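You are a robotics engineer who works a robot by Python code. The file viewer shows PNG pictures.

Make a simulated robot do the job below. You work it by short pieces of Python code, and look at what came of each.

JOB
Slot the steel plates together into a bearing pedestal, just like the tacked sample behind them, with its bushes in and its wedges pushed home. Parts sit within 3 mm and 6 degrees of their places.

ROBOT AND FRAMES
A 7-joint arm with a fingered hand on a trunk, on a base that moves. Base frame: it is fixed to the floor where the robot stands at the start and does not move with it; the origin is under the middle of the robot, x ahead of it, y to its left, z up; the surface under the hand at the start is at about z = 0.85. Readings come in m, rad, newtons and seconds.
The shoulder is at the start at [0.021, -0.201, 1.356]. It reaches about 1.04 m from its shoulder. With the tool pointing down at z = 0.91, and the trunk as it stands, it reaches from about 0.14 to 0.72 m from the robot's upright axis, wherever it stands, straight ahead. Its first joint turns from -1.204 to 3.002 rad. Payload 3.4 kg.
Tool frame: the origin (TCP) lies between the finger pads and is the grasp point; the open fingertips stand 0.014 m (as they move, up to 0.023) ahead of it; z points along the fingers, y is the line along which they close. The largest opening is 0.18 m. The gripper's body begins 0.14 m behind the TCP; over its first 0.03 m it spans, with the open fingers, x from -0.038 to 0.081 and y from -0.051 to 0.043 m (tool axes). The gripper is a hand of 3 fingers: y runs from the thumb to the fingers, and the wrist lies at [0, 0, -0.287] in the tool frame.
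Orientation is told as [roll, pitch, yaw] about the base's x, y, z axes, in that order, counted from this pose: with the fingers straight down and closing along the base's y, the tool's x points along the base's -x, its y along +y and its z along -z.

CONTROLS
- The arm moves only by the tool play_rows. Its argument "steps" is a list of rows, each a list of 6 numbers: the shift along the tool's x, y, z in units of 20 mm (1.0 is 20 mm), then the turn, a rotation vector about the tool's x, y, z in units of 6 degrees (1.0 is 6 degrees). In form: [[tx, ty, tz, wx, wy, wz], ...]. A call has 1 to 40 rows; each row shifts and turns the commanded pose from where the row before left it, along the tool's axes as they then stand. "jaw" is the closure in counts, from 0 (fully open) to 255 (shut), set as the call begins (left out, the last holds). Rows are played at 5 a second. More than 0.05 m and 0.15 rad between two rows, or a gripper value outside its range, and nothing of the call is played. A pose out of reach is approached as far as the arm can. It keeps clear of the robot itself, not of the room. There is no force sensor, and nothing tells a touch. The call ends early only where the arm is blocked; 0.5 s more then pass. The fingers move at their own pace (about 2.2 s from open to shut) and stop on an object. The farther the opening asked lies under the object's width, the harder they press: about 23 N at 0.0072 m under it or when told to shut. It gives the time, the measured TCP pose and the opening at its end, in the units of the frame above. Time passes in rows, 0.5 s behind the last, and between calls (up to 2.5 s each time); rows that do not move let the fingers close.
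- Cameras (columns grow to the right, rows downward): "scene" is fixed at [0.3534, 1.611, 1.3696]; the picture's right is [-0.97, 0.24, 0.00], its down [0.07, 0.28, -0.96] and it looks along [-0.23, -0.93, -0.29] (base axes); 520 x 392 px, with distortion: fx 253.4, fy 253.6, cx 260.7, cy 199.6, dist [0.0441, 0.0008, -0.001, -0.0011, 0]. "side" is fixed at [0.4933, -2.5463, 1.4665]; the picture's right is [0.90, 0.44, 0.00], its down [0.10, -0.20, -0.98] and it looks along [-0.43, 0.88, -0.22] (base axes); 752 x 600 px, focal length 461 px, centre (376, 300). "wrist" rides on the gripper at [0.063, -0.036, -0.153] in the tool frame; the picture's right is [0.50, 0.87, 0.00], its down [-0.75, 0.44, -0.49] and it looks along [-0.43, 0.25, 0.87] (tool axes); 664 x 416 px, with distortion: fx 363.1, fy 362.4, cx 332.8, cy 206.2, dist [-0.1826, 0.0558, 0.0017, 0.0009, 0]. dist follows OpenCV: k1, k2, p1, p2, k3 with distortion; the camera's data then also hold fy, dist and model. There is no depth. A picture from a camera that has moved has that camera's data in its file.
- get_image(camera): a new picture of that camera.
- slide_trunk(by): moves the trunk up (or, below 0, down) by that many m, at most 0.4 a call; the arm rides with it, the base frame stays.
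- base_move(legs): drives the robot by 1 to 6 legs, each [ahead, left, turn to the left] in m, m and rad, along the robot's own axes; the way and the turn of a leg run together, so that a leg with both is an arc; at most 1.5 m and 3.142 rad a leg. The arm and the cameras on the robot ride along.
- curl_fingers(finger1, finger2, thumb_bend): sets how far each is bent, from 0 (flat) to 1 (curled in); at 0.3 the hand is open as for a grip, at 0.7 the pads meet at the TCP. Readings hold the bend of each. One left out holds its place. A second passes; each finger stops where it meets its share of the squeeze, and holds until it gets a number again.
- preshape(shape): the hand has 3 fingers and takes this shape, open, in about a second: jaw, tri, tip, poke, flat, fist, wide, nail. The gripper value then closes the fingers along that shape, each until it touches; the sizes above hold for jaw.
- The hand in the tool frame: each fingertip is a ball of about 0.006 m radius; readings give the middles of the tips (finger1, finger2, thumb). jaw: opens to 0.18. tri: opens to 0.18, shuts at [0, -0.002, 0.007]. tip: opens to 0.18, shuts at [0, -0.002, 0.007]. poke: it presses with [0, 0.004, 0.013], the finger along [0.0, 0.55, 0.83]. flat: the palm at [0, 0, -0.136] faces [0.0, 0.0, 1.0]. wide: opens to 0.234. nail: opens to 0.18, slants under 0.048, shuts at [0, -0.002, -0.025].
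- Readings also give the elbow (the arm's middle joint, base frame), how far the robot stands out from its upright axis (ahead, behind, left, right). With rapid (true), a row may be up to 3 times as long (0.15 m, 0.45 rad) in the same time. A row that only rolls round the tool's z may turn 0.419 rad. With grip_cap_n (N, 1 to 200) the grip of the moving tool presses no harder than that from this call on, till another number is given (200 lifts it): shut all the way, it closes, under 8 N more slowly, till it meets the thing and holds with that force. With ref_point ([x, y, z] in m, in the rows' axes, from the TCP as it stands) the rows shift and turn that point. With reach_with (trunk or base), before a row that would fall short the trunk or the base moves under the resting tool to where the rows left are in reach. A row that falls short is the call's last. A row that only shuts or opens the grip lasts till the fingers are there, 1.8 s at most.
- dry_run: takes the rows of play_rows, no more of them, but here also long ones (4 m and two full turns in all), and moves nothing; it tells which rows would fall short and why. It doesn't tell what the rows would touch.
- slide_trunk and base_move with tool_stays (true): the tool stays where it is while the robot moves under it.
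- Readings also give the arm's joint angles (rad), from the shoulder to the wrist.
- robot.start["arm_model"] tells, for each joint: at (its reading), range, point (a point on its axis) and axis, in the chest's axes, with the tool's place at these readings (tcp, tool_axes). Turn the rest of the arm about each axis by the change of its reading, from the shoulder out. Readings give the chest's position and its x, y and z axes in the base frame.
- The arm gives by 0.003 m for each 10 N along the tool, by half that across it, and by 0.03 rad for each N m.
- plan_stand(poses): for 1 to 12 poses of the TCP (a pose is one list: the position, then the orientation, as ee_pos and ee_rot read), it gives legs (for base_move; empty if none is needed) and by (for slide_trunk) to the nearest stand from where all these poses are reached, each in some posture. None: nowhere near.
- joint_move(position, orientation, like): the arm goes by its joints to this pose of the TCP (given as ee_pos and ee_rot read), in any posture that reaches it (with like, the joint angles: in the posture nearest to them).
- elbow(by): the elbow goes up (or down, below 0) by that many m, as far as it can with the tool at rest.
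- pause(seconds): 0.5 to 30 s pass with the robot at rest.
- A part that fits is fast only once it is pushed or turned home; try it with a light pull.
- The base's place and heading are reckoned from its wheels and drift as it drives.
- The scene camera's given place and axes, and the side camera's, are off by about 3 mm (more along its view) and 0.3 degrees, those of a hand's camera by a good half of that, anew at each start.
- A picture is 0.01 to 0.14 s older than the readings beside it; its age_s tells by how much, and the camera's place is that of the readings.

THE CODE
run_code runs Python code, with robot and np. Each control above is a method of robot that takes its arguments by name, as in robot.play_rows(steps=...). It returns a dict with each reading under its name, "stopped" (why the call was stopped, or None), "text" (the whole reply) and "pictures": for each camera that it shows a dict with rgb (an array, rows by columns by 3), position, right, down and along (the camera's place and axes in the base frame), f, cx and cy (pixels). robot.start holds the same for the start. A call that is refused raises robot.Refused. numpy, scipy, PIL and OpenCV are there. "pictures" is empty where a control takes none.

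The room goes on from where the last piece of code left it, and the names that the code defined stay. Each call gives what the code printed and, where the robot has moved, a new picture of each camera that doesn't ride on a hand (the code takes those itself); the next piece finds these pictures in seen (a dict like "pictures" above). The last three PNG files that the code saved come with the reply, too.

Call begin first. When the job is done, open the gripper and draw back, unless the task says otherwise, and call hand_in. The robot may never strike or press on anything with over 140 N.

Request:
begin()

```text
The code runs in /workdir/runs/start0.
clock: 0.0
ee_pos: [0.4269, -0.4518, 1.167]
ee_rot: [0.0, 0.0, -0.001]
grip_width: 0.1798
shape: jaw
bend: [0.3, 0.3, 0.3]
fingertips: [[0.0833, 0.0481, 0.0066], [-0.083, 0.0476, 0.0067], [0.0002, -0.0959, 0.0068]]
joint angles: [-0.208, 2.002, 0.108, 1.733, -1.175, 1.393, 1.77]
elbow: [0.0856, -0.5498, 1.5116]
trunk travel left (down, up): [-0.461, 0.081]
robot x, y, heading: [-0.0049, -0.0001, -0.006]
stands out: [0.519, 0.256, 0.238, 0.634]
chest position: [0.0039, -0.0076, 1.3538]
chest axes: [[1.0, 0.0, -0.0052], [0.0, 1.0, 0.006], [0.0052, -0.006, 1.0]]
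at 0 s; pictures: scene, side
```

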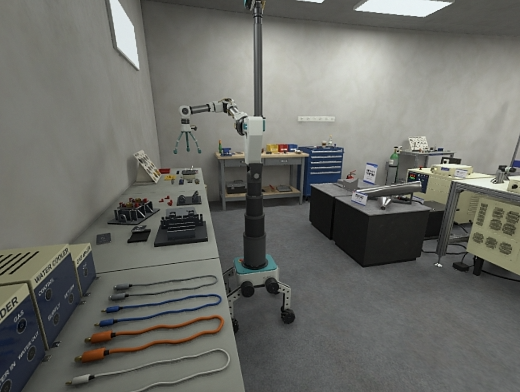

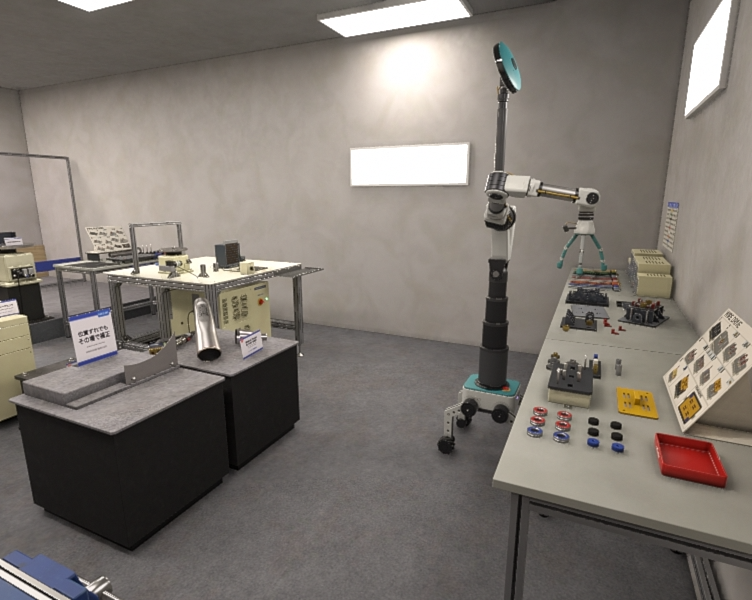

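```python
import json
from PIL import Image
s=robot.start
for k,v in s.items():
    if k!='pictures': print(k, v)
r=robot.get_image(camera='wrist')
print(r['text'])
p=r['pictures']['wrist']
print({k:v for k,v in p.items() if k!='rgb'})
Image.fromarray(p['rgb']).resize((1328,832),Image.LANCZOS).save('w.png')
for c in ['scene','side']:
    print({k:v for k,v in s['pictures'][c].items() if k!='rgb'})
im=Image.fromarray(s['pictures']['scene']['rgb']).crop((80,150,240,270)).resize((1280,960),Image.LANCZOS); im.save('a.png')
im=Image.fromarray(s['pictures']['side']['rgb']).crop((530,260,700,380)).resize((1360,960),Image.LANCZOS); im.save('b.png')
```

```text
stopped None
text clock: 0.0
ee_pos: [0.4269, -0.4518, 1.167]
ee_rot: [0.0, 0.0, -0.001]
grip_width: 0.1798
shape: jaw
bend: [0.3, 0.3, 0.3]
fingertips: [[0.0833, 0.0481, 0.0066], [-0.083, 0.0476, 0.0067], [0.0002, -0.0959, 0.0068]]
joint angles: [-0.208, 2.002, 0.108, 1.733, -1.175, 1.393, 1.77]
elbow: [0.0856, -0.5498, 1.5116]
trunk travel left (down, up): [-0.461, 0.081]
robot x, y, heading: [-0.0049, -0.0001, -0.006]
stands out: [0.519, 0.256, 0.238, 0.634]
chest position: [0.0039, -0.0076, 1.3538]
chest axes: [[1.0, 0.0, -0.0052], [0.0, 1.0, 0.006], [0.0052, -0.006, 1.0]]
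clock 0.0
ee_pos [0.4269, -0.4518, 1.167]
ee_rot [0.0, 0.0, -0.001]
grip_width 0.1798
shape jaw
bend [0.3, 0.3, 0.3]
fingertips [[0.0833, 0.0481, 0.0066], [-0.083, 0.0476, 0.0067], [0.0002, -0.0959, 0.0068]]
joint angles [-0.208, 2.002, 0.108, 1.733, -1.175, 1.393, 1.77]
elbow [0.0856, -0.5498, 1.5116]
trunk travel left (down, up) [-0.461, 0.081]
robot x, y, heading [-0.0049, -0.0001, -0.006]
stands out [0.519, 0.256, 0.238, 0.634]
chest position [0.0039, -0.0076, 1.3538]
chest axes [[1.0, 0.0, -0.0052], [0.0, 1.0, 0.006], [0.0052, -0.006, 1.0]]
arm_model {'at': [-0.20787, 2.00189, 0.10838, 1.73364, -1.17426, 1.3926, 1.76959], 'range': [[-1.15192, 2.96706], [-0.40143, 2.56563], [-2.56563, 2.56563], [0.03491, 2.51327], [-2.86234, 2.86234], [-2.00713, 2.00713], [-3.00197, 3.00197]], 'point': [[0.0176, -0.1179, 0.0013], [0.0176, -0.1928, 0.0018], [0.0275, -0.2974, 0.0496], [0.0824, -0.54, 0.1578], [0.2001, -0.5468, 0.1507], [0.4205, -0.4356, 0.108], [0.4209, -0.4363, 0.053]], 'axis': [[0.0, -1.0, 0.006], [-0.9788, 0.0013, 0.2047], [0.0855, -0.906, 0.4145], [0.079, 0.4209, 0.9037], [0.9662, 0.1908, -0.1733], [-0.1959, 0.9806, -0.0123], [0.0063, -0.0113, -0.9999]], 'slides': [False, False, False, False, False, False, False], 'tcp': [0.4223, -0.4389, -0.1792], 'tool_axes': [[-1.0, 0.0015, -0.0063], [0.0016, 0.9999, -0.0112], [0.0063, -0.0113, -0.9999]]}
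taken
{'position': array([ 0.3652, -0.4882,  1.3195]), 'right': array([-4.983e-01,  8.670e-01,  6.000e-04]), 'down': array([0.7547, 0.4334, 0.4926]), 'along': array([ 0.4268,  0.2458, -0.8702]), 'f': 363.1, 'cx': 332.8, 'cy': 206.2, 'fy': 362.4, 'dist': array([-0.1826,  0.0558,  0.0017,  0.0009,  0.    ]), 'model': 'radial', 'age_s': 0.079}
{'position': array([0.3534, 1.611 , 1.3696]), 'right': array([-0.9714,  0.2374,  0.    ]), 'down': array([ 0.0687,  0.2811, -0.9572]), 'along': array([-0.2272, -0.9298, -0.2894]), 'f': 253.4, 'cx': 260.7, 'cy': 199.6, 'fy': 253.6, 'dist': array([ 0.0441,  0.0008, -0.001 , -0.0011,  0.    ]), 'model': 'radial', 'age_s': 0.103}
{'position': array([ 0.4933, -2.5463,  1.4665]), 'right': array([0.8977, 0.4405, 0.    ]), 'down': array([ 0.0968, -0.1973, -0.9756]), 'along': array([-0.4298,  0.8758, -0.2198]), 'f': 460.7, 'cx': 376.0, 'cy': 300.0, 'age_s': 0.093}
at 0 s; pictures: w.png, a.png, b.png
```

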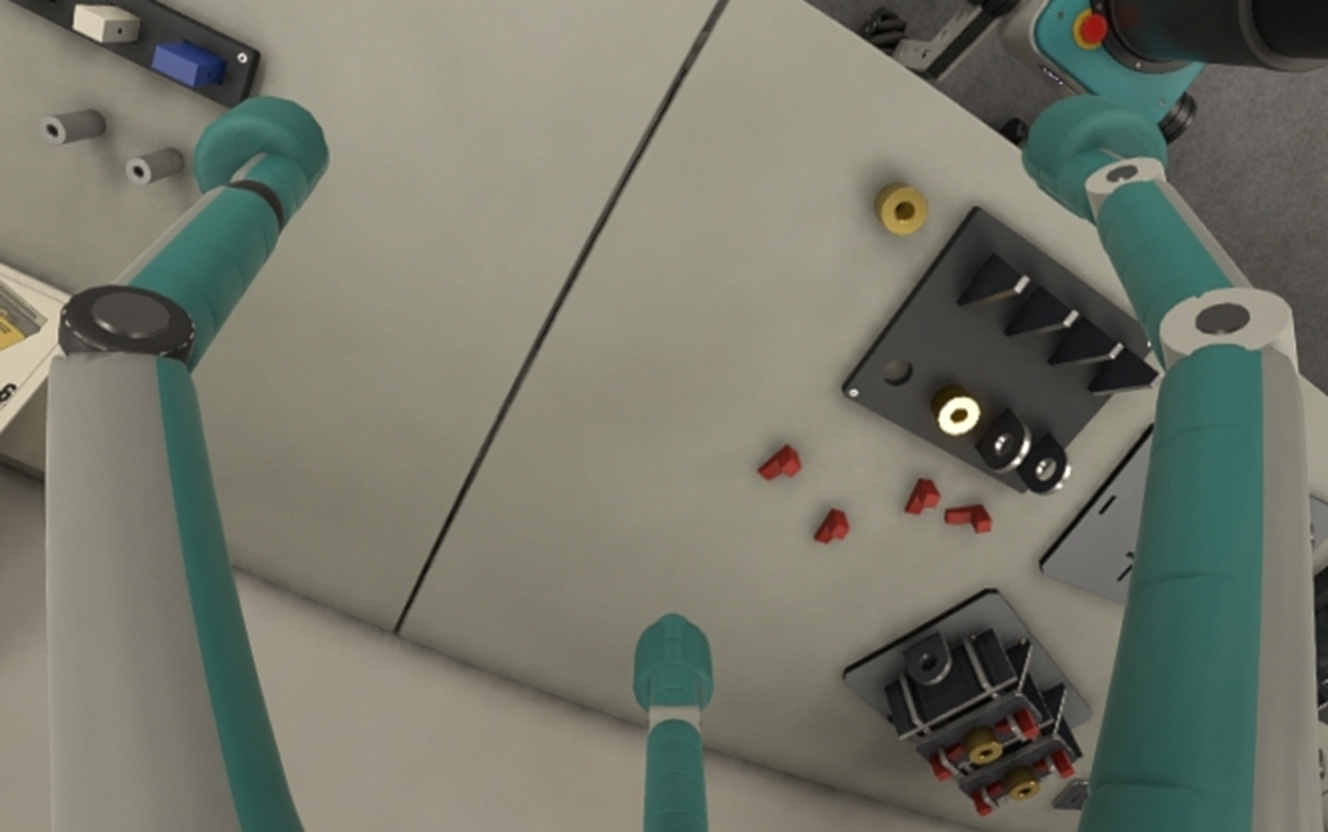

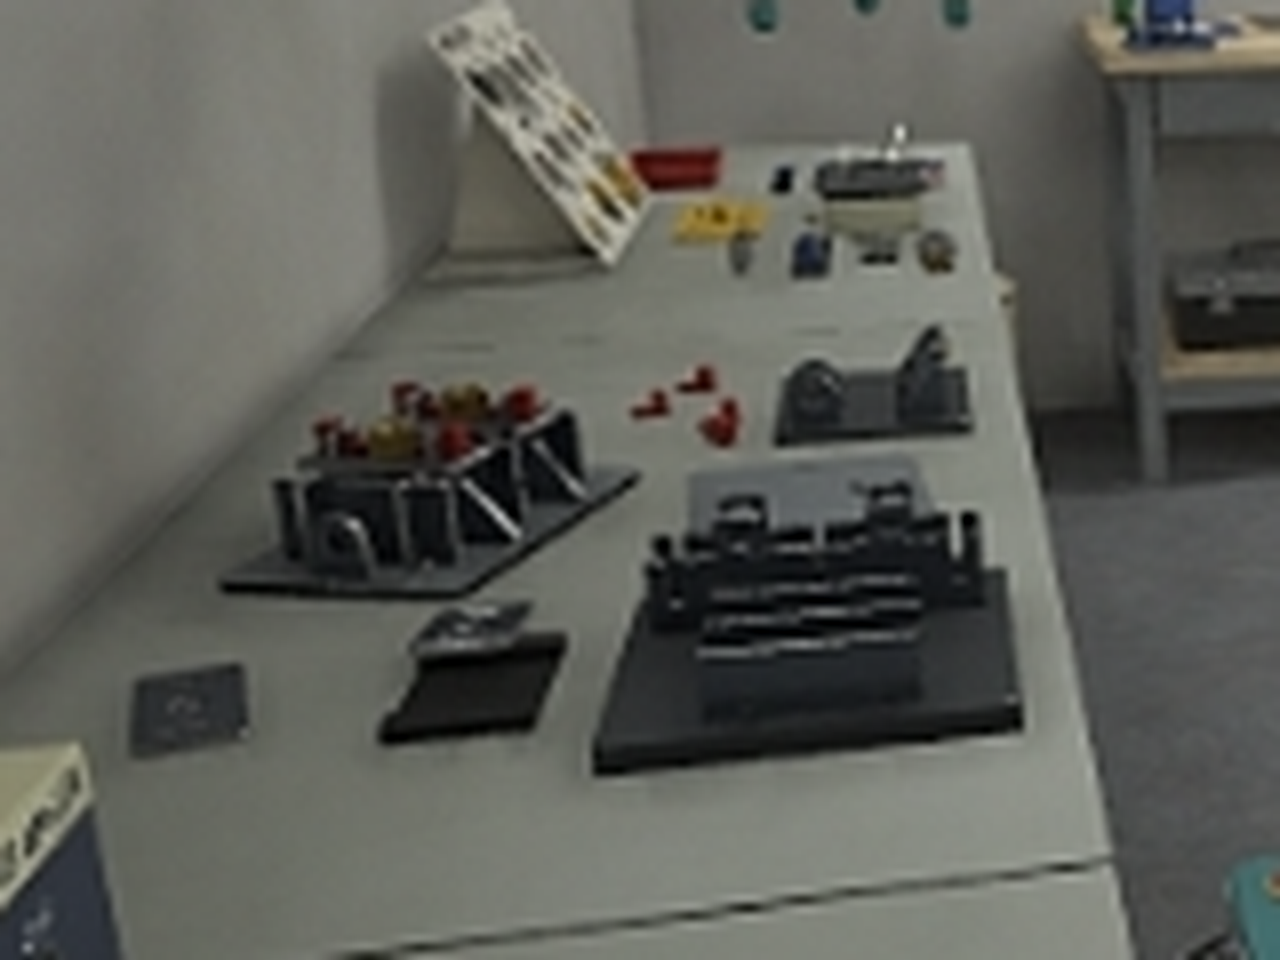

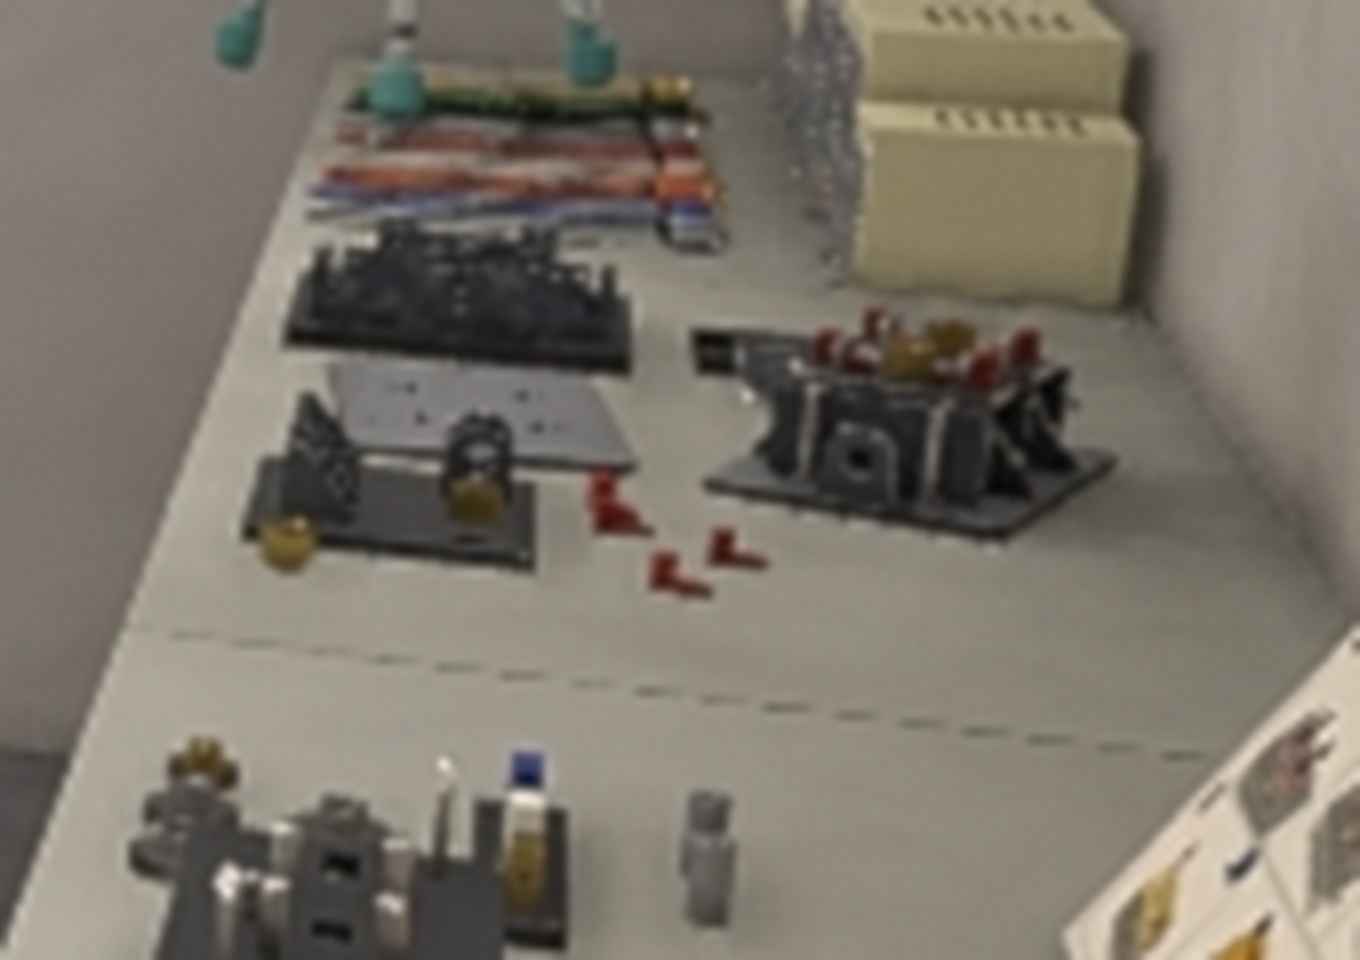

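```python
import time, cv2, pickle
src='''
import numpy as np, cv2, pickle, os
from PIL import Image, ImageDraw
from scipy.spatial.transform import Rotation as Rot
np.set_printoptions(precision=4,suppress=True,linewidth=160)
R0=np.diag([-1.,1,-1])
def rpy2R(r): return Rot.from_euler('xyz',r).as_matrix()@R0
def R2rpy(R): return Rot.from_matrix(R@R0.T).as_euler('xyz')
def Rz(d): return Rot.from_euler('z',d,degrees=True).as_matrix()
def Ry(d): return Rot.from_euler('y',d,degrees=True).as_matrix()
def Rx(d): return Rot.from_euler('x',d,degrees=True).as_matrix()
def Rd(yaw): return Rz(yaw)@R0
class S: pass
def upd(r):
    if 'ee_pos' in r:
        S.r=r; S.p=np.array(r['ee_pos'],float); S.R=rpy2R(r['ee_rot'])
    return r
def rows_to(p0,Ra,p1,Rb,step=0.03,astep=7.0,n=None):
    p0=np.array(p0,float);p1=np.array(p1,float)
    rv=Rot.from_matrix(Ra.T@Rb).as_rotvec()
    if n is None:
        n=int(max(1,np.ceil(np.linalg.norm(p1-p0)/step-1e-9),np.ceil(np.degrees(np.linalg.norm(rv))/astep-1e-9)))
    rows=[];R=Ra.copy()
    for i in range(n):
        t=R.T@((p1-p0)/n)
        rows.append(list(t/0.02)+list(np.degrees(rv/n)/6))
        R=R@Rot.from_rotvec(rv/n).as_matrix()
    return [[float(x) for x in r] for r in rows]
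def st():
    r=S.r
    print('t',r['clock'],'p',S.p,'rpy',np.degrees(R2rpy(S.R)).round(2),'w',r['grip_width'],'stop',r['stopped'],'q',r['joint angles'])
'''
open('h0.py','w').write(src); exec(src)
upd(robot.start)
CR=np.array([[0.50,0.87,0.0],[-0.75,0.44,-0.49],[-0.43,0.25,0.87]])
p=r['pictures']['wrist']
print(S.R.T@(p['position']-S.p), S.R.T@p['right'], S.R.T@p['down'], S.R.T@p['along'])
print(r.keys())
for tgt in [([0.45,-0.1,1.17],0),([0.45,0.1,1.17],0),([0.45,0.3,1.17],0),([0.45,0.0,1.17],-30),([0.45,0.0,1.17],60),([0.45,0.0,1.17],-90)]:
    rr=robot.dry_run(steps=rows_to(S.p,S.R,tgt[0],Rd(tgt[1])))
    print(tgt, rr['text'])
```

```text
[ 0.0617 -0.0365 -0.1525] [ 0.4992  0.8665 -0.0006] [-0.7543  0.4342 -0.4926] [-0.4266  0.2462  0.8702]
dict_keys(['stopped', 'text', 'taken', 'pictures'])
([0.45, -0.1, 1.17], 0) every row is in reach
fingertips at the last pose, as now bent (base frame): [[0.366, -0.052, 1.164], [0.532, -0.052, 1.164], [0.449, -0.196, 1.164]]
([0.45, 0.1, 1.17], 0) would fall short: row 15, 16, 17, 18, 19 (row 15: joint 1, 2 at its end (1 is at the shoulder); short by 0.031 m and 0.0 rad; another posture of the arm reaches the last pose; with reach_with the robot looks for a place from which the rows are in reach)
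fingertips at the last pose, as now bent (base frame): [[0.366, 0.147, 1.165], [0.532, 0.147, 1.165], [0.449, 0.003, 1.165]]
([0.45, 0.3, 1.17], 0) would fall short: row 15, 16, 17, 18, 19, 20, 21, 22, 23, 24, 25, 26 (row 15: joint 1, 2 at its end (1 is at the shoulder); short by 0.028 m and 0.0 rad; another posture of the arm reaches the last pose; with reach_with the robot looks for a place from which the rows are in reach)
fingertips at the last pose, as now bent (base frame): [[0.367, 0.348, 1.164], [0.533, 0.348, 1.164], [0.45, 0.204, 1.164]]
([0.45, 0.0, 1.17], -30) would fall short: row 14, 15, 16 (row 14: joint 2, 7 at its end (1 is at the shoulder); short by 0.021 m and 0.035 rad; another posture of the arm reaches the last pose; with reach_with the robot looks for a place from which the rows are in reach)
fingertips at the last pose, as now bent (base frame): [[0.401, 0.083, 1.164], [0.545, 0.0, 1.165], [0.401, -0.083, 1.164]]
([0.45, 0.0, 1.17], 60) would fall short: row 15, 16 (row 15: joint 1, 2 at its end (1 is at the shoulder); short by 0.02 m and 0.052 rad; another posture of the arm reaches the last pose; with reach_with the robot looks for a place from which the rows are in reach)
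fingertips at the last pose, as now bent (base frame): [[0.366, -0.048, 1.164], [0.449, 0.096, 1.164], [0.532, -0.048, 1.165]]
([0.45, 0.0, 1.17], -90) would fall short: row 10, 11, 12, 13, 14, 15, 16 (row 10: joint 2, 7 at its end (1 is at the shoulder); short by 0.029 m and 0.105 rad; another posture of the arm reaches the last pose; with reach_with the robot looks for a place from which the rows are in reach)
fingertips at the last pose, as now bent (base frame): [[0.497, 0.083, 1.164], [0.497, -0.083, 1.165], [0.353, 0.0, 1.164]]
at 0 s; pictures: scene, side
```

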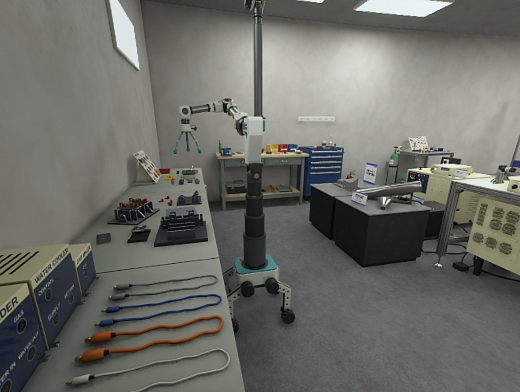

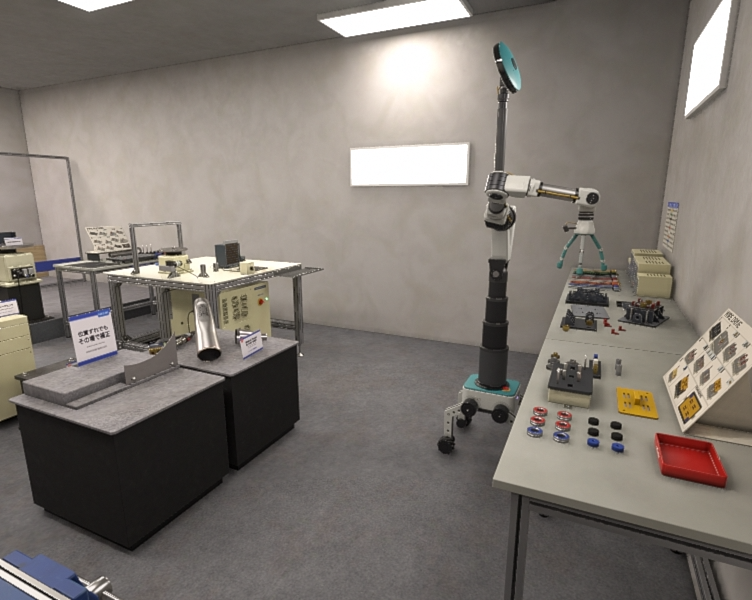

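```python
src='''
PICS={}
def KD(p):
    K=np.array([[p['f'],0,p['cx']],[0,p.get('fy',p['f']),p['cy']],[0,0,1.]])
    D=np.array(p.get('dist',np.zeros(5)),float)
    return K,D
def camR(p):
    M=np.array([p['right'],p['down'],p['along']],float).T
    u,s_,vt=np.linalg.svd(M); return u@vt
def ray(p,uv):
    K,D=KD(p)
    uv=np.array(uv,float).reshape(-1,1,2)
    x=cv2.undistortPointsIter(uv,K,D,None,None,(3,50,1e-9)).reshape(-1,2)
    d=np.c_[x,np.ones(len(x))]@camR(p).T
    return d/np.linalg.norm(d,axis=1)[:,None]
def onz(p,uv,z):
    d=ray(p,uv); o=np.array(p['position'])
    P=o+d*((z-o[2])/d[:,2])[:,None]
    return P[0] if np.ndim(uv)==1 else P
def proj(p,P):
    K,D=KD(p); P=np.array(P,float); one=P.ndim==1
    X=(P.reshape(-1,3)-p['position'])@camR(p)
    x=X[:,0]/X[:,2];y=X[:,1]/X[:,2];r2=x*x+y*y
    f=1+D[0]*r2+D[1]*r2*r2+D[4]*r2**3
    xd=x*f+2*D[2]*x*y+D[3]*(r2+2*x*x); yd=y*f+D[2]*(r2+2*y*y)+2*D[3]*x*y
    uv=np.c_[K[0,0]*xd+K[0,2],K[1,1]*yd+K[1,2]]
    uv[X[:,2]<=0.005]=-1e4
    return uv[0] if one else uv
def tri(obs):
    A=np.zeros((3,3));b=np.zeros(3)
    for p,uv in obs:
        if isinstance(p,str):p=PICS[p]
        d=ray(p,uv)[0];M=np.eye(3)-np.outer(d,d);A+=M;b+=M@p['position']
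    P=np.linalg.solve(A,b)
    err=[np.round(proj(PICS[p] if isinstance(p,str) else p,P)-np.array(uv),1) for p,uv in obs]
    return P,err
def snap(name,save=None,sc=2):
    p=dict(robot.get_image(camera='wrist')['pictures']['wrist'])
    p['tp']=S.p.copy();p['tR']=S.R.copy();p['base']=S.r['robot x, y, heading']
    PICS[name]=p
    os.makedirs('pk',exist_ok=True); pickle.dump(p,open('pk/'+name+'.pk','wb'))
    if save: show(name,save,sc=sc)
    return p
def show(p,fn,box=None,sc=2,gam=1.0,pts=None,lines=None,grid=False):
    if isinstance(p,str):p=PICS[p]
    a=p['rgb']
    if gam!=1: a=(255*(a/255.)**gam).astype(np.uint8)
    im=Image.fromarray(a)
    if box is None: box=(0,0,im.width,im.height)
    im=im.crop(box); im=im.resize((int(im.width*sc),int(im.height*sc)),Image.BICUBIC)
    d=ImageDraw.Draw(im)
    T=lambda uv:((uv[0]+.5-box[0])*sc-.5,(uv[1]+.5-box[1])*sc-.5)
    if grid:
        g=grid if grid is not True else 20
        for u in range((box[0]//g+1)*g,box[2],g):
            x=T((u,0))[0]; d.line([(x,0),(x,8)],fill=(255,255,0)); d.text((x+2,8),str(u),fill=(255,255,0))
        for v in range((box[1]//g+1)*g,box[3],g):
            y=T((0,v))[1]; d.line([(0,y),(8,y)],fill=(255,255,0)); d.text((10,y-5),str(v),fill=(255,255,0))
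    if pts is not None:
        for uv in proj(p,np.array(pts).reshape(-1,3)):
            x,y=T(uv); d.ellipse([x-2,y-2,x+2,y+2],outline=(0,255,0))
    if lines is not None:
        for L in lines:
            L=np.array(L); Q=np.concatenate([np.linspace(L[i],L[i+1],6) for i in range(len(L)-1)])
            d.line([T(uv) for uv in proj(p,Q)],fill=(0,255,0))
    if fn: im.save(fn)
    return im
def play(rows,**kw):
    out=None
    for i in range(0,len(rows),40):
        out=upd(robot.play_rows(steps=rows[i:i+40],**kw))
        if out['stopped']: print('STOPPED',out['stopped']); break
    return out
def go(p,R=None,step=0.03,astep=7.0,n=None,**kw):
    if R is None: R=S.R
    elif np.isscalar(R): R=Rd(R)
    r=play(rows_to(S.p,S.R,p,R,step,astep,n),**kw)
    e=np.array(p)-S.p; ea=np.degrees(Rot.from_matrix(R@S.R.T).as_rotvec())
    S.e=e;S.ea=ea
    if np.linalg.norm(e)>0.003 or np.linalg.norm(ea)>1: print('go err',e,ea)
    return r
def dry(p,R=None):
    if R is None: R=S.R
    elif np.isscalar(R): R=Rd(R)
    return robot.dry_run(steps=rows_to(S.p,S.R,p,R,0.04,8))['text'].split('\\n')[0]
'''
open('h1.py','w').write(src); exec(src)
p=snap('s0')
for nm,uv in dict(bush=(450,105),rack1=(488,104),rack2=(421,195),rack3=(512,245),w1=(390,232),w2=(416,263),w3=(461,249),w4=(485,259),basec=(520,285),samp1=(422,337),samp2=(496,295),samp3=(545,355)).items():
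    print(nm,onz(p,uv,0.85))
sc=robot.start['pictures']['scene']
for nm,uv in dict(r1=(80+597/8,150+775/8),r2=(80+1022/8,150+728/8),r3=(80+1005/8,150+590/8),b1=(80+690/8,150+475/8),b2=(80+915/8,150+460/8),k1=(80+380/8,150+742/8),k2=(80+565/8,150+640/8),pl=(80+190/8,150+710/8)).items():
    print(nm,onz(sc,uv,0.85))
```

```text
bush [ 0.3847 -0.2981  0.85  ]
rack1 [ 0.3555 -0.2542  0.85  ]
rack2 [ 0.5141 -0.2522  0.85  ]
rack3 [ 0.5113 -0.0606  0.85  ]
w1 [ 0.5912 -0.2554  0.85  ]
w2 [ 0.6207 -0.1824  0.85  ]
w3 [ 0.5608 -0.1338  0.85  ]
w4 [ 0.5564 -0.0826  0.85  ]
basec [0.5688 0.0194 0.85  ]
samp1 [ 0.7631 -0.0589  0.85  ]
samp2 [ 0.6087 -0.0051  0.85  ]
samp3 [0.6885 0.2325 0.85  ]
r1 [0.5629 0.5232 0.85  ]
r2 [0.3373 0.5215 0.85  ]
r3 [0.3395 0.307  0.85  ]
b1 [0.5683 0.007  0.85  ]
b2 [0.3993 0.0107 0.85  ]
k1 [0.6853 0.4507 0.85  ]
k2 [0.6095 0.3244 0.85  ]
pl [0.7998 0.3786 0.85  ]
at 0 s; pictures: none, as the robot has not moved
```

```python
r=upd(robot.base_move(legs=[[0,0.35,0]])); print(r['text'])
snap('s1','w.png')
```

```text
clock: 3.1
ee_pos: [0.4268, -0.1096, 1.1651]
ee_rot: [0.004, 0.001, -0.001]
grip_width: 0.1798
shape: jaw
bend: [0.3, 0.3, 0.3]
fingertips: [[0.0833, 0.0481, 0.0066], [-0.083, 0.0476, 0.0067], [0.0002, -0.0959, 0.0068]]
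joint angles: [-0.204, 1.988, 0.099, 1.719, -1.178, 1.396, 1.751]
elbow: [0.0852, -0.2075, 1.505]
trunk travel left (down, up): [-0.461, 0.081]
robot x, y, heading: [-0.0006, 0.3443, 0.002]
stands out: [0.519, 0.266, 0.262, 0.629]
chest position: [0.0041, 0.342, 1.355]
chest axes: [[1.0, 0.0001, -0.005], [0.0, 1.0, 0.0019], [0.005, -0.0019, 1.0]]
at 3 s; pictures: scene, side, w.png
```

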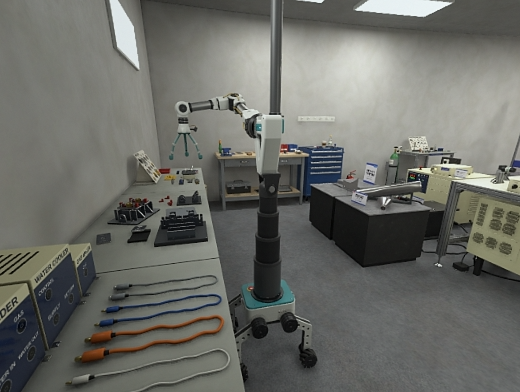

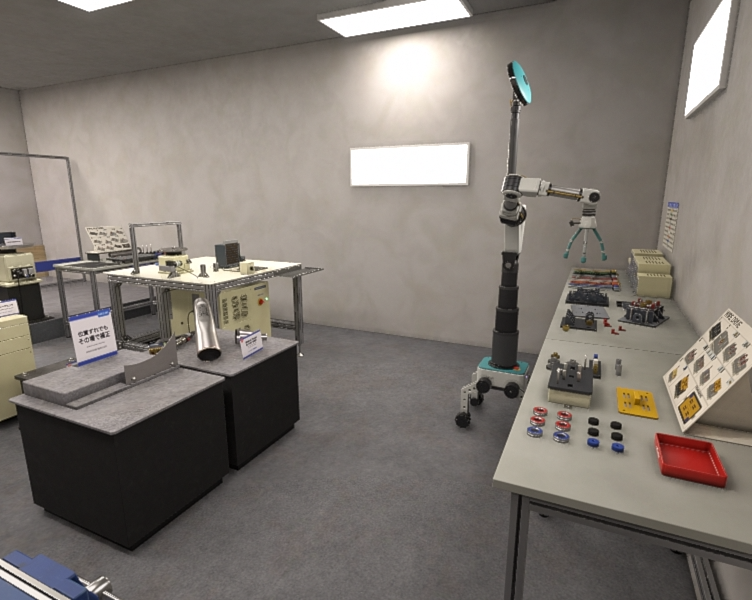

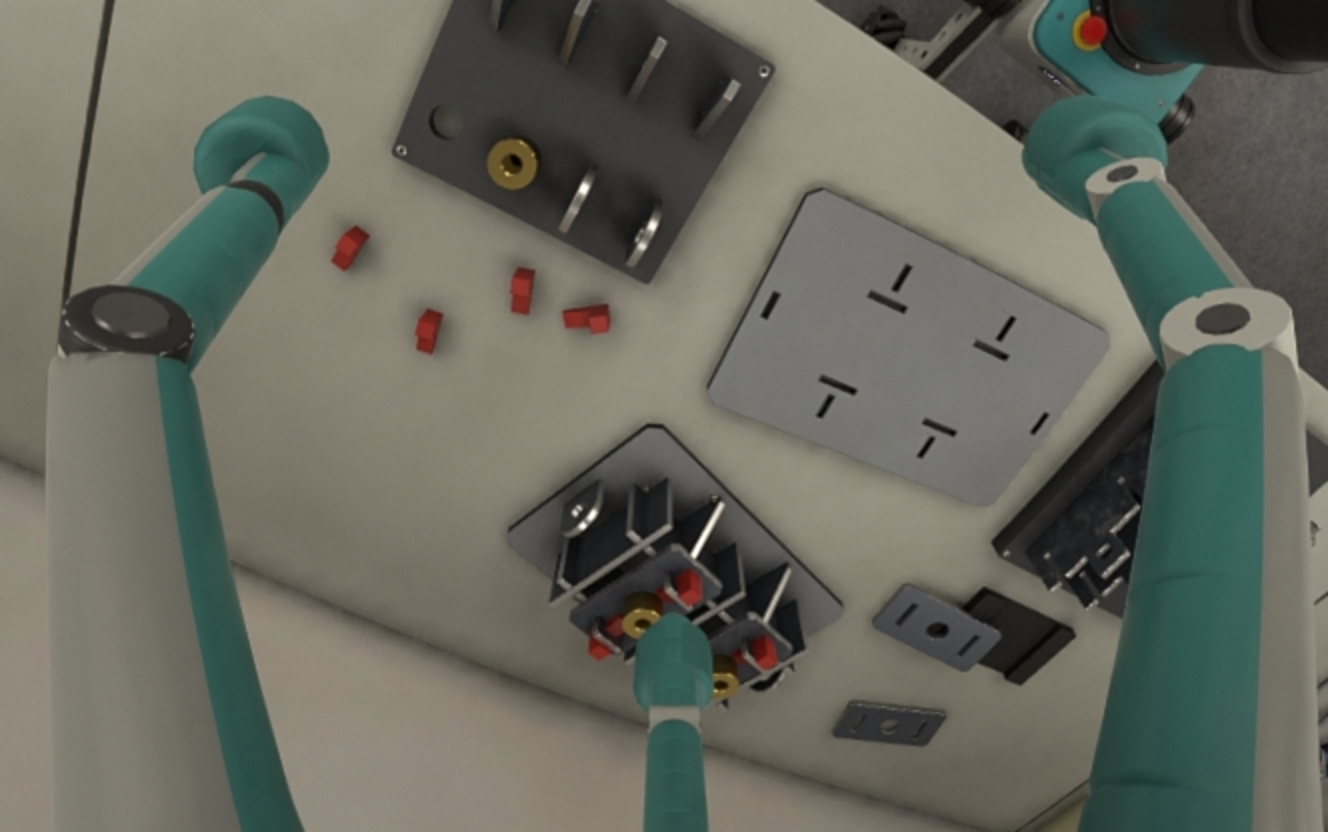

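```python
upd(robot.preshape(shape='wide'))
for nm,pp in [('s2',[0.45,0.05,1.12]),('s3',[0.42,0.27,1.12])]:
    print(dry(pp,0)); go(pp,0); st(); snap(nm,nm+'.png')
```

```text
every row is in reach
go err [ 0.0011 -0.0093 -0.0026] [ 0.2292  0.0001 -0.0573]
t 5.7 p [0.4489 0.0593 1.1226] rpy [-0.23  0.    0.06] w 0.2335 stop None q [-0.564, 2.297, 0.332, 1.895, -1.061, 1.087, 2.098]
every row is in reach
go err [-0.0005  0.0097  0.0001] [-0.0571 -0.2292 -0.1145]
t 8.7 p [0.4205 0.2603 1.1199] rpy [0.06 0.23 0.11] w 0.2335 stop None q [-0.93, 2.569, 0.913, 1.95, -1.147, 1.159, 2.681]
at 9 s; pictures: scene, side, s2.png, s3.png
```

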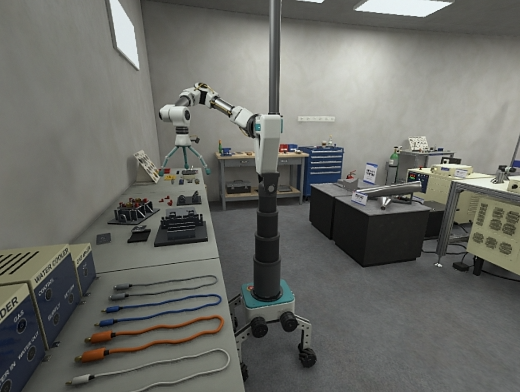

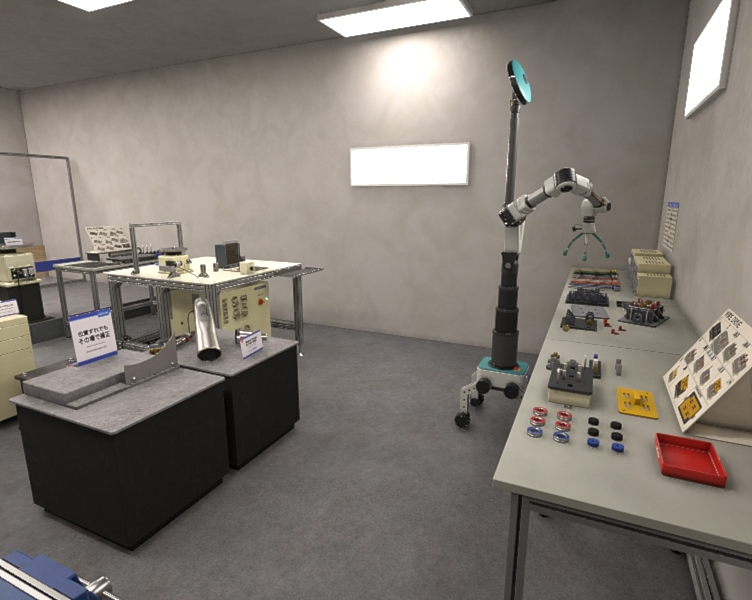

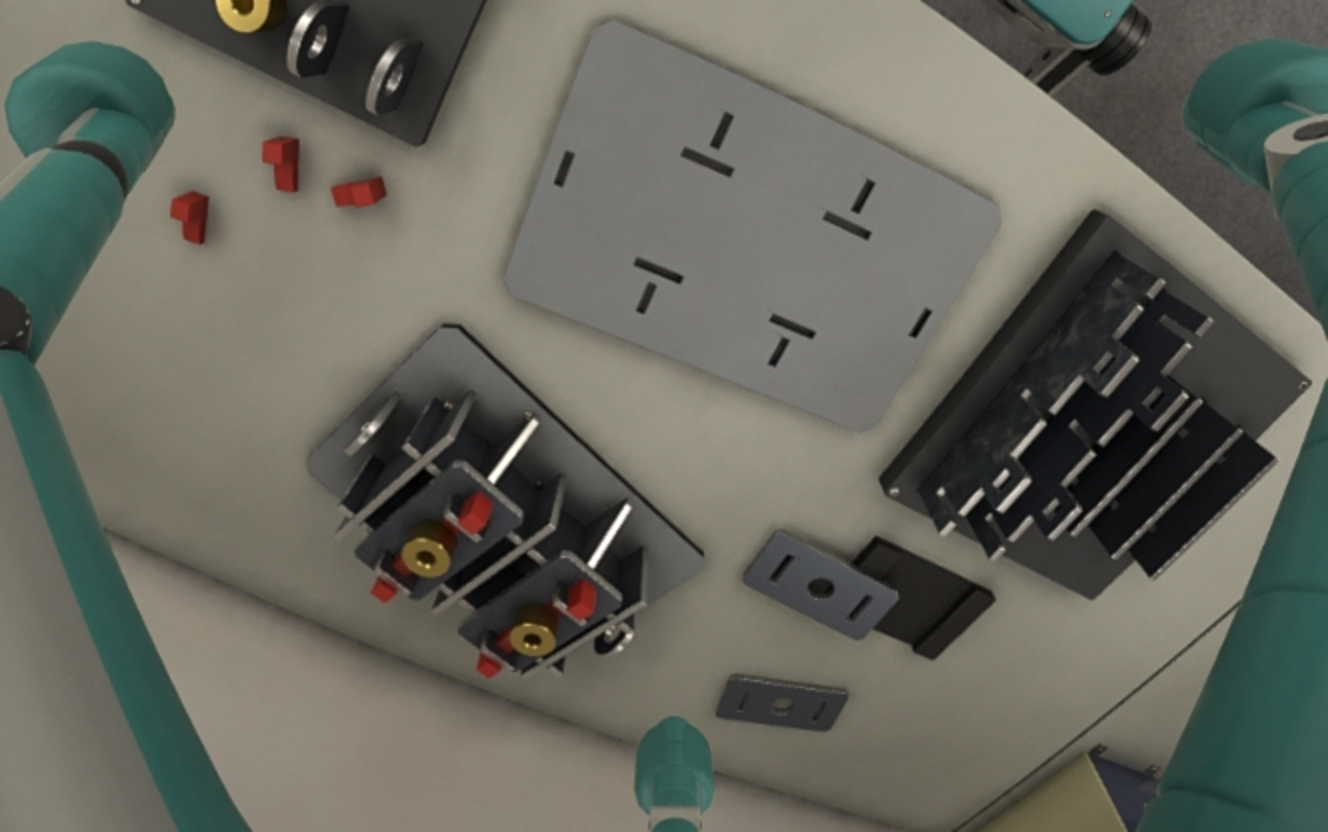

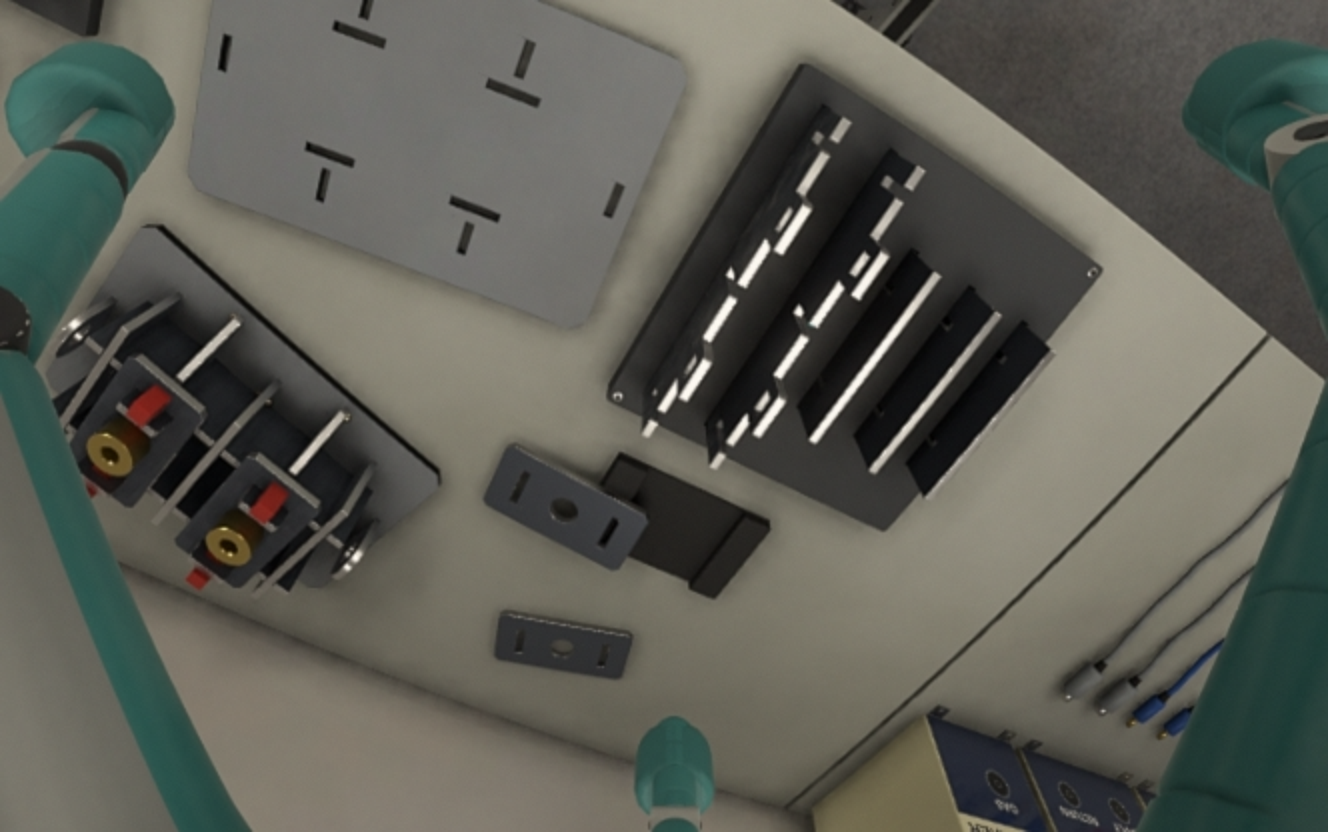

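```python
src='''
AM=robot.start['arm_model']
A_at=np.array(AM['at']);A_rng=np.array(AM['range']);A_pt=np.array(AM['point']);A_ax=np.array(AM['axis']);A_ax/=np.linalg.norm(A_ax,axis=1)[:,None]
A_tcp=np.array(AM['tcp']);A_R=np.array(AM['tool_axes']).T
def fk(q,full=False):
    R=np.eye(3);t=np.zeros(3);pts=[];axs=[]
    for i in range(7):
        pts.append(R@A_pt[i]+t);axs.append(R@A_ax[i])
        Ri=Rot.from_rotvec(A_ax[i]*(q[i]-A_at[i])).as_matrix()
        t=R@(A_pt[i]-Ri@A_pt[i])+t;R=R@Ri
    if full: return R@A_tcp+t,R@A_R,np.array(pts),np.array(axs)
    return R@A_tcp+t,R@A_R
def chest():
    return np.array(S.r['chest position']),np.array(S.r['chest axes']).T
def ik(p,R,q0,cp=None,cR=None,it=60):
    if cp is None: cp,cR=chest()
    if cR is None: cR=np.eye(3)
    pc=cR.T@(np.array(p)-cp);Rc=cR.T@R;q=np.array(q0,float)
    for k in range(it):
        P,Q,pts,axs=fk(q,True)
        e=np.r_[pc-P,0.3*Rot.from_matrix(Rc@Q.T).as_rotvec()]
        if np.linalg.norm(e)<2e-4:break
        J=np.r_[np.cross(axs,P-pts).T,0.3*axs.T]
        dq=J.T@np.linalg.solve(J@J.T+1e-4*np.eye(6),e)
        m=np.abs(dq).max()
        if m>0.3:dq*=0.3/m
        q=np.clip(q+dq,A_rng[:,0]+0.02,A_rng[:,1]-0.02)
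    return q,np.linalg.norm(e)
'''
open('h2.py','w').write(src); exec(src)
def chk():
    cp,cR=chest(); P,Q=fk(S.r['joint angles']); print('fk',cp+cR@P, 'meas',S.p, 'chest',cp, np.degrees(Rot.from_matrix(cR).as_rotvec()), S.r['robot x, y, heading'])
chk()
for pp in [[0.45,0.15,1.12],[0.45,0.15,1.12],[0.5,0.1,1.12],[0.5,0.1,1.10],[0.5,0.0,1.10],[0.5,0.0,1.10]]:
    go(pp,0); st(); print(S.e,S.ea); chk()
```

```text
fk [0.4194 0.267  1.1223] meas [0.4205 0.2603 1.1199] chest [0.0055 0.3364 1.3562] [0.3208 0.3495 0.    ] [-0.0009, 0.3451, -0.0]
go err [ 0.0028 -0.0049 -0.0002] [ 0.0573 -0.      0.0573]
t 10.1 p [0.4472 0.1549 1.1202] rpy [-0.06  0.   -0.06] w 0.2335 stop None q [-0.887, 2.316, 0.824, 1.923, -1.213, 1.241, 2.438]
[ 0.0028 -0.0049 -0.0002] [ 0.0573 -0.      0.0573]
fk [0.4465 0.1603 1.1221] meas [0.4472 0.1549 1.1202] chest [0.0059 0.3391 1.3556] [ 0.2234  0.3552 -0.    ] [0.004, 0.3448, -0.001]
t 11.3 p [0.4505 0.1493 1.1202] rpy [ 0.11 -0.23  0.06] w 0.2335 stop None q [-0.883, 2.309, 0.82, 1.916, -1.213, 1.243, 2.426]
[-0.0005  0.0007 -0.0002] [-0.1147  0.2291 -0.0575]
fk [0.4485 0.1551 1.1237] meas [0.4505 0.1493 1.1202] chest [0.0049 0.3376 1.3559] [0.2636 0.338  0.0029] [0.0041, 0.3443, -0.001]
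t 12.4 p [0.5013 0.1004 1.1204] rpy [-0.06  0.17 -0.46] w 0.2335 stop None q [-0.918, 2.281, 0.803, 1.738, -1.197, 1.285, 2.241]
[-0.0013 -0.0004 -0.0004] [ 0.0566 -0.1721  0.4583]
fk [0.4981 0.1062 1.1228] meas [0.5013 0.1004 1.1204] chest [0.0052 0.3371 1.3556] [0.2807 0.3552 0.0057] [0.0041, 0.3443, -0.001]
t 13.2 p [0.5005 0.1018 1.0989] rpy [-0.23 -0.23  0.  ] w 0.2335 stop None q [-0.942, 2.286, 0.784, 1.751, -1.223, 1.237, 2.248]
[-0.0005 -0.0018  0.0011] [0.2292 0.2292 0.0005]
fk [0.4983 0.1071 1.102 ] meas [0.5005 0.1018 1.0989] chest [0.0052 0.3374 1.3556] [0.2693 0.3552 0.    ] [0.0041, 0.3443, -0.001]
t 14.4 p [ 0.5017 -0.001   1.0996] rpy [0.46 0.17 0.06] w 0.2335 stop None q [-0.873, 2.115, 0.693, 1.67, -1.244, 1.297, 2.016]
[-0.0017  0.001   0.0004] [-0.4583 -0.1721 -0.0566]
fk [0.4989 0.0058 1.102 ] meas [ 0.5017 -0.001   1.0996] chest [0.0044 0.336  1.3562] [0.3438 0.3208 0.0115] [0.0041, 0.3443, -0.001]
t 15.0 p [ 0.5009 -0.0003  1.0989] rpy [-0.34 -0.   -0.11] w 0.2335 stop None q [-0.866, 2.117, 0.691, 1.682, -1.257, 1.297, 2.03]
[-0.0009  0.0003  0.0011] [ 0.3438 -0.0003  0.1146]
fk [0.498  0.0075 1.1022] meas [ 0.5009 -0.0003  1.0989] chest [0.0046 0.3378 1.3556] [0.3094 0.338  0.    ] [0.0041, 0.3444, -0.001]
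at 15 s; pictures: scene, side
```

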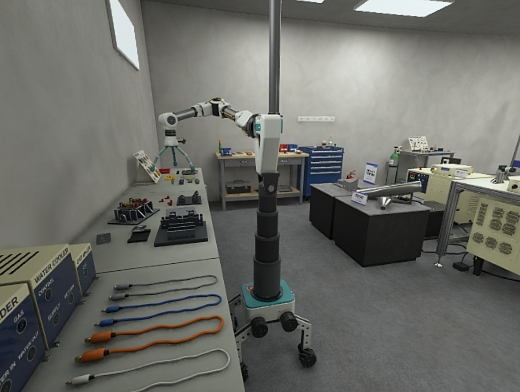

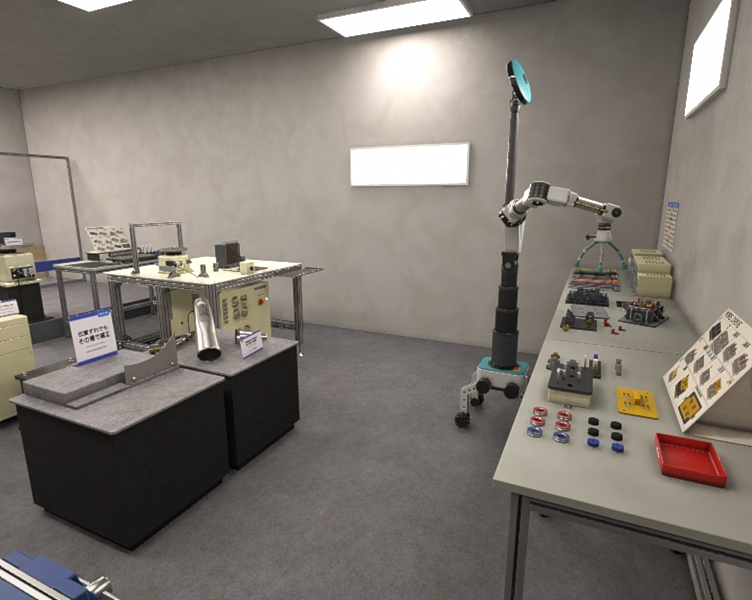

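```python
prev=None
def flow(a,b,box=(150,50,520,330)):
    A=cv2.cvtColor(a['rgb'],cv2.COLOR_RGB2GRAY).astype(np.float32)[box[1]:box[3],box[0]:box[2]]
    B=cv2.cvtColor(b['rgb'],cv2.COLOR_RGB2GRAY).astype(np.float32)[box[1]:box[3],box[0]:box[2]]
    W=np.eye(2,3,dtype=np.float32)
    cc,W=cv2.findTransformECC(A,B,W,cv2.MOTION_TRANSLATION)
    return W[:,2]
p0=snap('t0')
for i in range(5):
    upd(robot.pause(seconds=0.6)); st(); p=snap('t1'); print('   ',S.r['chest position'],S.r['robot x, y, heading'],p['position'],p['along'],flow(p0,p))
for i in range(5):
    upd(robot.play_rows(steps=[[0]*6])); st(); p=snap('t1'); print('   ',S.r['chest position'],S.r['robot x, y, heading'],p['position'],p['along'],flow(p0,p))
print(S.r['text'])
show('t1','w.png')
```

```text
t 15.6 p [ 0.501  -0.0004  1.099 ] rpy [-0.34 -0.   -0.11] w 0.2335 stop None q [-0.864, 2.117, 0.689, 1.682, -1.257, 1.297, 2.03]
    [0.0047, 0.3379, 1.3556] [0.0041, 0.3443, -0.001] [ 0.4376 -0.0345  1.2527] [ 0.4257  0.2413 -0.8721] [ 0.1845 -0.0446]
t 16.2 p [ 0.501  -0.0005  1.0989] rpy [-0.23  0.   -0.11] w 0.2335 stop None q [-0.866, 2.117, 0.689, 1.682, -1.257, 1.297, 2.03]
    [0.0047, 0.3378, 1.3556] [0.0041, 0.3443, -0.001] [ 0.4376 -0.0346  1.2527] [ 0.4257  0.2414 -0.8721] [ 0.2448 -0.0472]
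t 16.8 p [ 0.501  -0.0005  1.0989] rpy [-0.23  0.   -0.11] w 0.2335 stop None q [-0.866, 2.117, 0.689, 1.682, -1.257, 1.297, 2.03]
    [0.0047, 0.3378, 1.3556] [0.0041, 0.3443, -0.001] [ 0.4376 -0.0346  1.2527] [ 0.4257  0.2414 -0.8721] [ 0.2262 -0.0183]
t 17.4 p [ 0.501  -0.0004  1.0989] rpy [-0.23  0.   -0.11] w 0.2335 stop None q [-0.866, 2.117, 0.689, 1.682, -1.257, 1.297, 2.03]
    [0.0047, 0.3377, 1.3556] [0.0041, 0.3443, -0.001] [ 0.4376 -0.0345  1.2527] [ 0.4257  0.2414 -0.8721] [ 0.1864 -0.0513]
t 18.0 p [ 0.501  -0.0004  1.0989] rpy [-0.34 -0.   -0.11] w 0.2335 stop None q [-0.866, 2.117, 0.689, 1.682, -1.257, 1.297, 2.03]
    [0.0047, 0.3378, 1.3556] [0.0041, 0.3443, -0.001] [ 0.4376 -0.0345  1.2527] [ 0.4257  0.2414 -0.8721] [ 0.1838 -0.0552]
t 18.3 p [ 0.501  -0.0004  1.0989] rpy [-0.34 -0.   -0.11] w 0.2335 stop None q [-0.866, 2.117, 0.689, 1.682, -1.257, 1.297, 2.03]
    [0.0047, 0.3378, 1.3556] [0.0041, 0.3443, -0.001] [ 0.4376 -0.0345  1.2527] [ 0.4257  0.2414 -0.8721] [ 0.1818 -0.039 ]
t 18.6 p [ 0.501  -0.0004  1.0989] rpy [-0.34 -0.   -0.11] w 0.2335 stop None q [-0.866, 2.117, 0.689, 1.682, -1.257, 1.297, 2.03]
    [0.0047, 0.3378, 1.3556] [0.0041, 0.3443, -0.001] [ 0.4376 -0.0345  1.2527] [ 0.4257  0.2413 -0.8721] [ 0.1971 -0.0353]
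t 18.9 p [ 0.501  -0.0004  1.0989] rpy [-0.23  0.   -0.11] w 0.2335 stop None q [-0.866, 2.117, 0.689, 1.682, -1.257, 1.297, 2.03]
    [0.0047, 0.3378, 1.3556] [0.0041, 0.3443, -0.001] [ 0.4376 -0.0345  1.2527] [ 0.4257  0.2414 -0.8721] [ 0.2162 -0.0404]
t 19.2 p [ 0.501  -0.0004  1.0989] rpy [-0.23  0.   -0.11] w 0.2335 stop None q [-0.866, 2.117, 0.689, 1.682, -1.257, 1.297, 2.03]
    [0.0047, 0.3378, 1.3556] [0.0041, 0.3443, -0.001] [ 0.4376 -0.0346  1.2527] [ 0.4257  0.2414 -0.8721] [ 0.2097 -0.0546]
t 19.5 p [ 0.501  -0.0004  1.0989] rpy [-0.23  0.   -0.11] w 0.2335 stop None q [-0.866, 2.117, 0.689, 1.682, -1.257, 1.297, 2.03]
    [0.0047, 0.3378, 1.3556] [0.0041, 0.3443, -0.001] [ 0.4376 -0.0346  1.2527] [ 0.4257  0.2414 -0.8721] [ 0.2214 -0.0534]
clock: 19.5
ee_pos: [0.501, -0.0004, 1.0989]
ee_rot: [-0.004, 0.0, -0.002]
grip_width: 0.2335
shape: wide
bend: [0.1, 0.1, 0.31]
fingertips: [[0.1083, 0.0625, -0.0101], [-0.1065, 0.0613, -0.0106], [-0.0002, -0.1237, -0.0089]]
joint angles: [-0.866, 2.117, 0.689, 1.682, -1.257, 1.297, 2.03]
elbow: [0.2024, -0.174, 1.4787]
joints allow a turn about the tool's z of: [1.047, -5.061]
trunk travel left (down, up): [-0.461, 0.081]
robot x, y, heading: [0.0041, 0.3443, -0.001]
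stands out: [0.617, 0.267, 0.263, 0.61]
chest position: [0.0047, 0.3378, 1.3556]
chest axes: [[1.0, 0.0001, -0.0059], [0.0, 1.0, 0.0054], [0.0059, -0.0054, 1.0]]
at 20 s; pictures: scene, side, w.png
```

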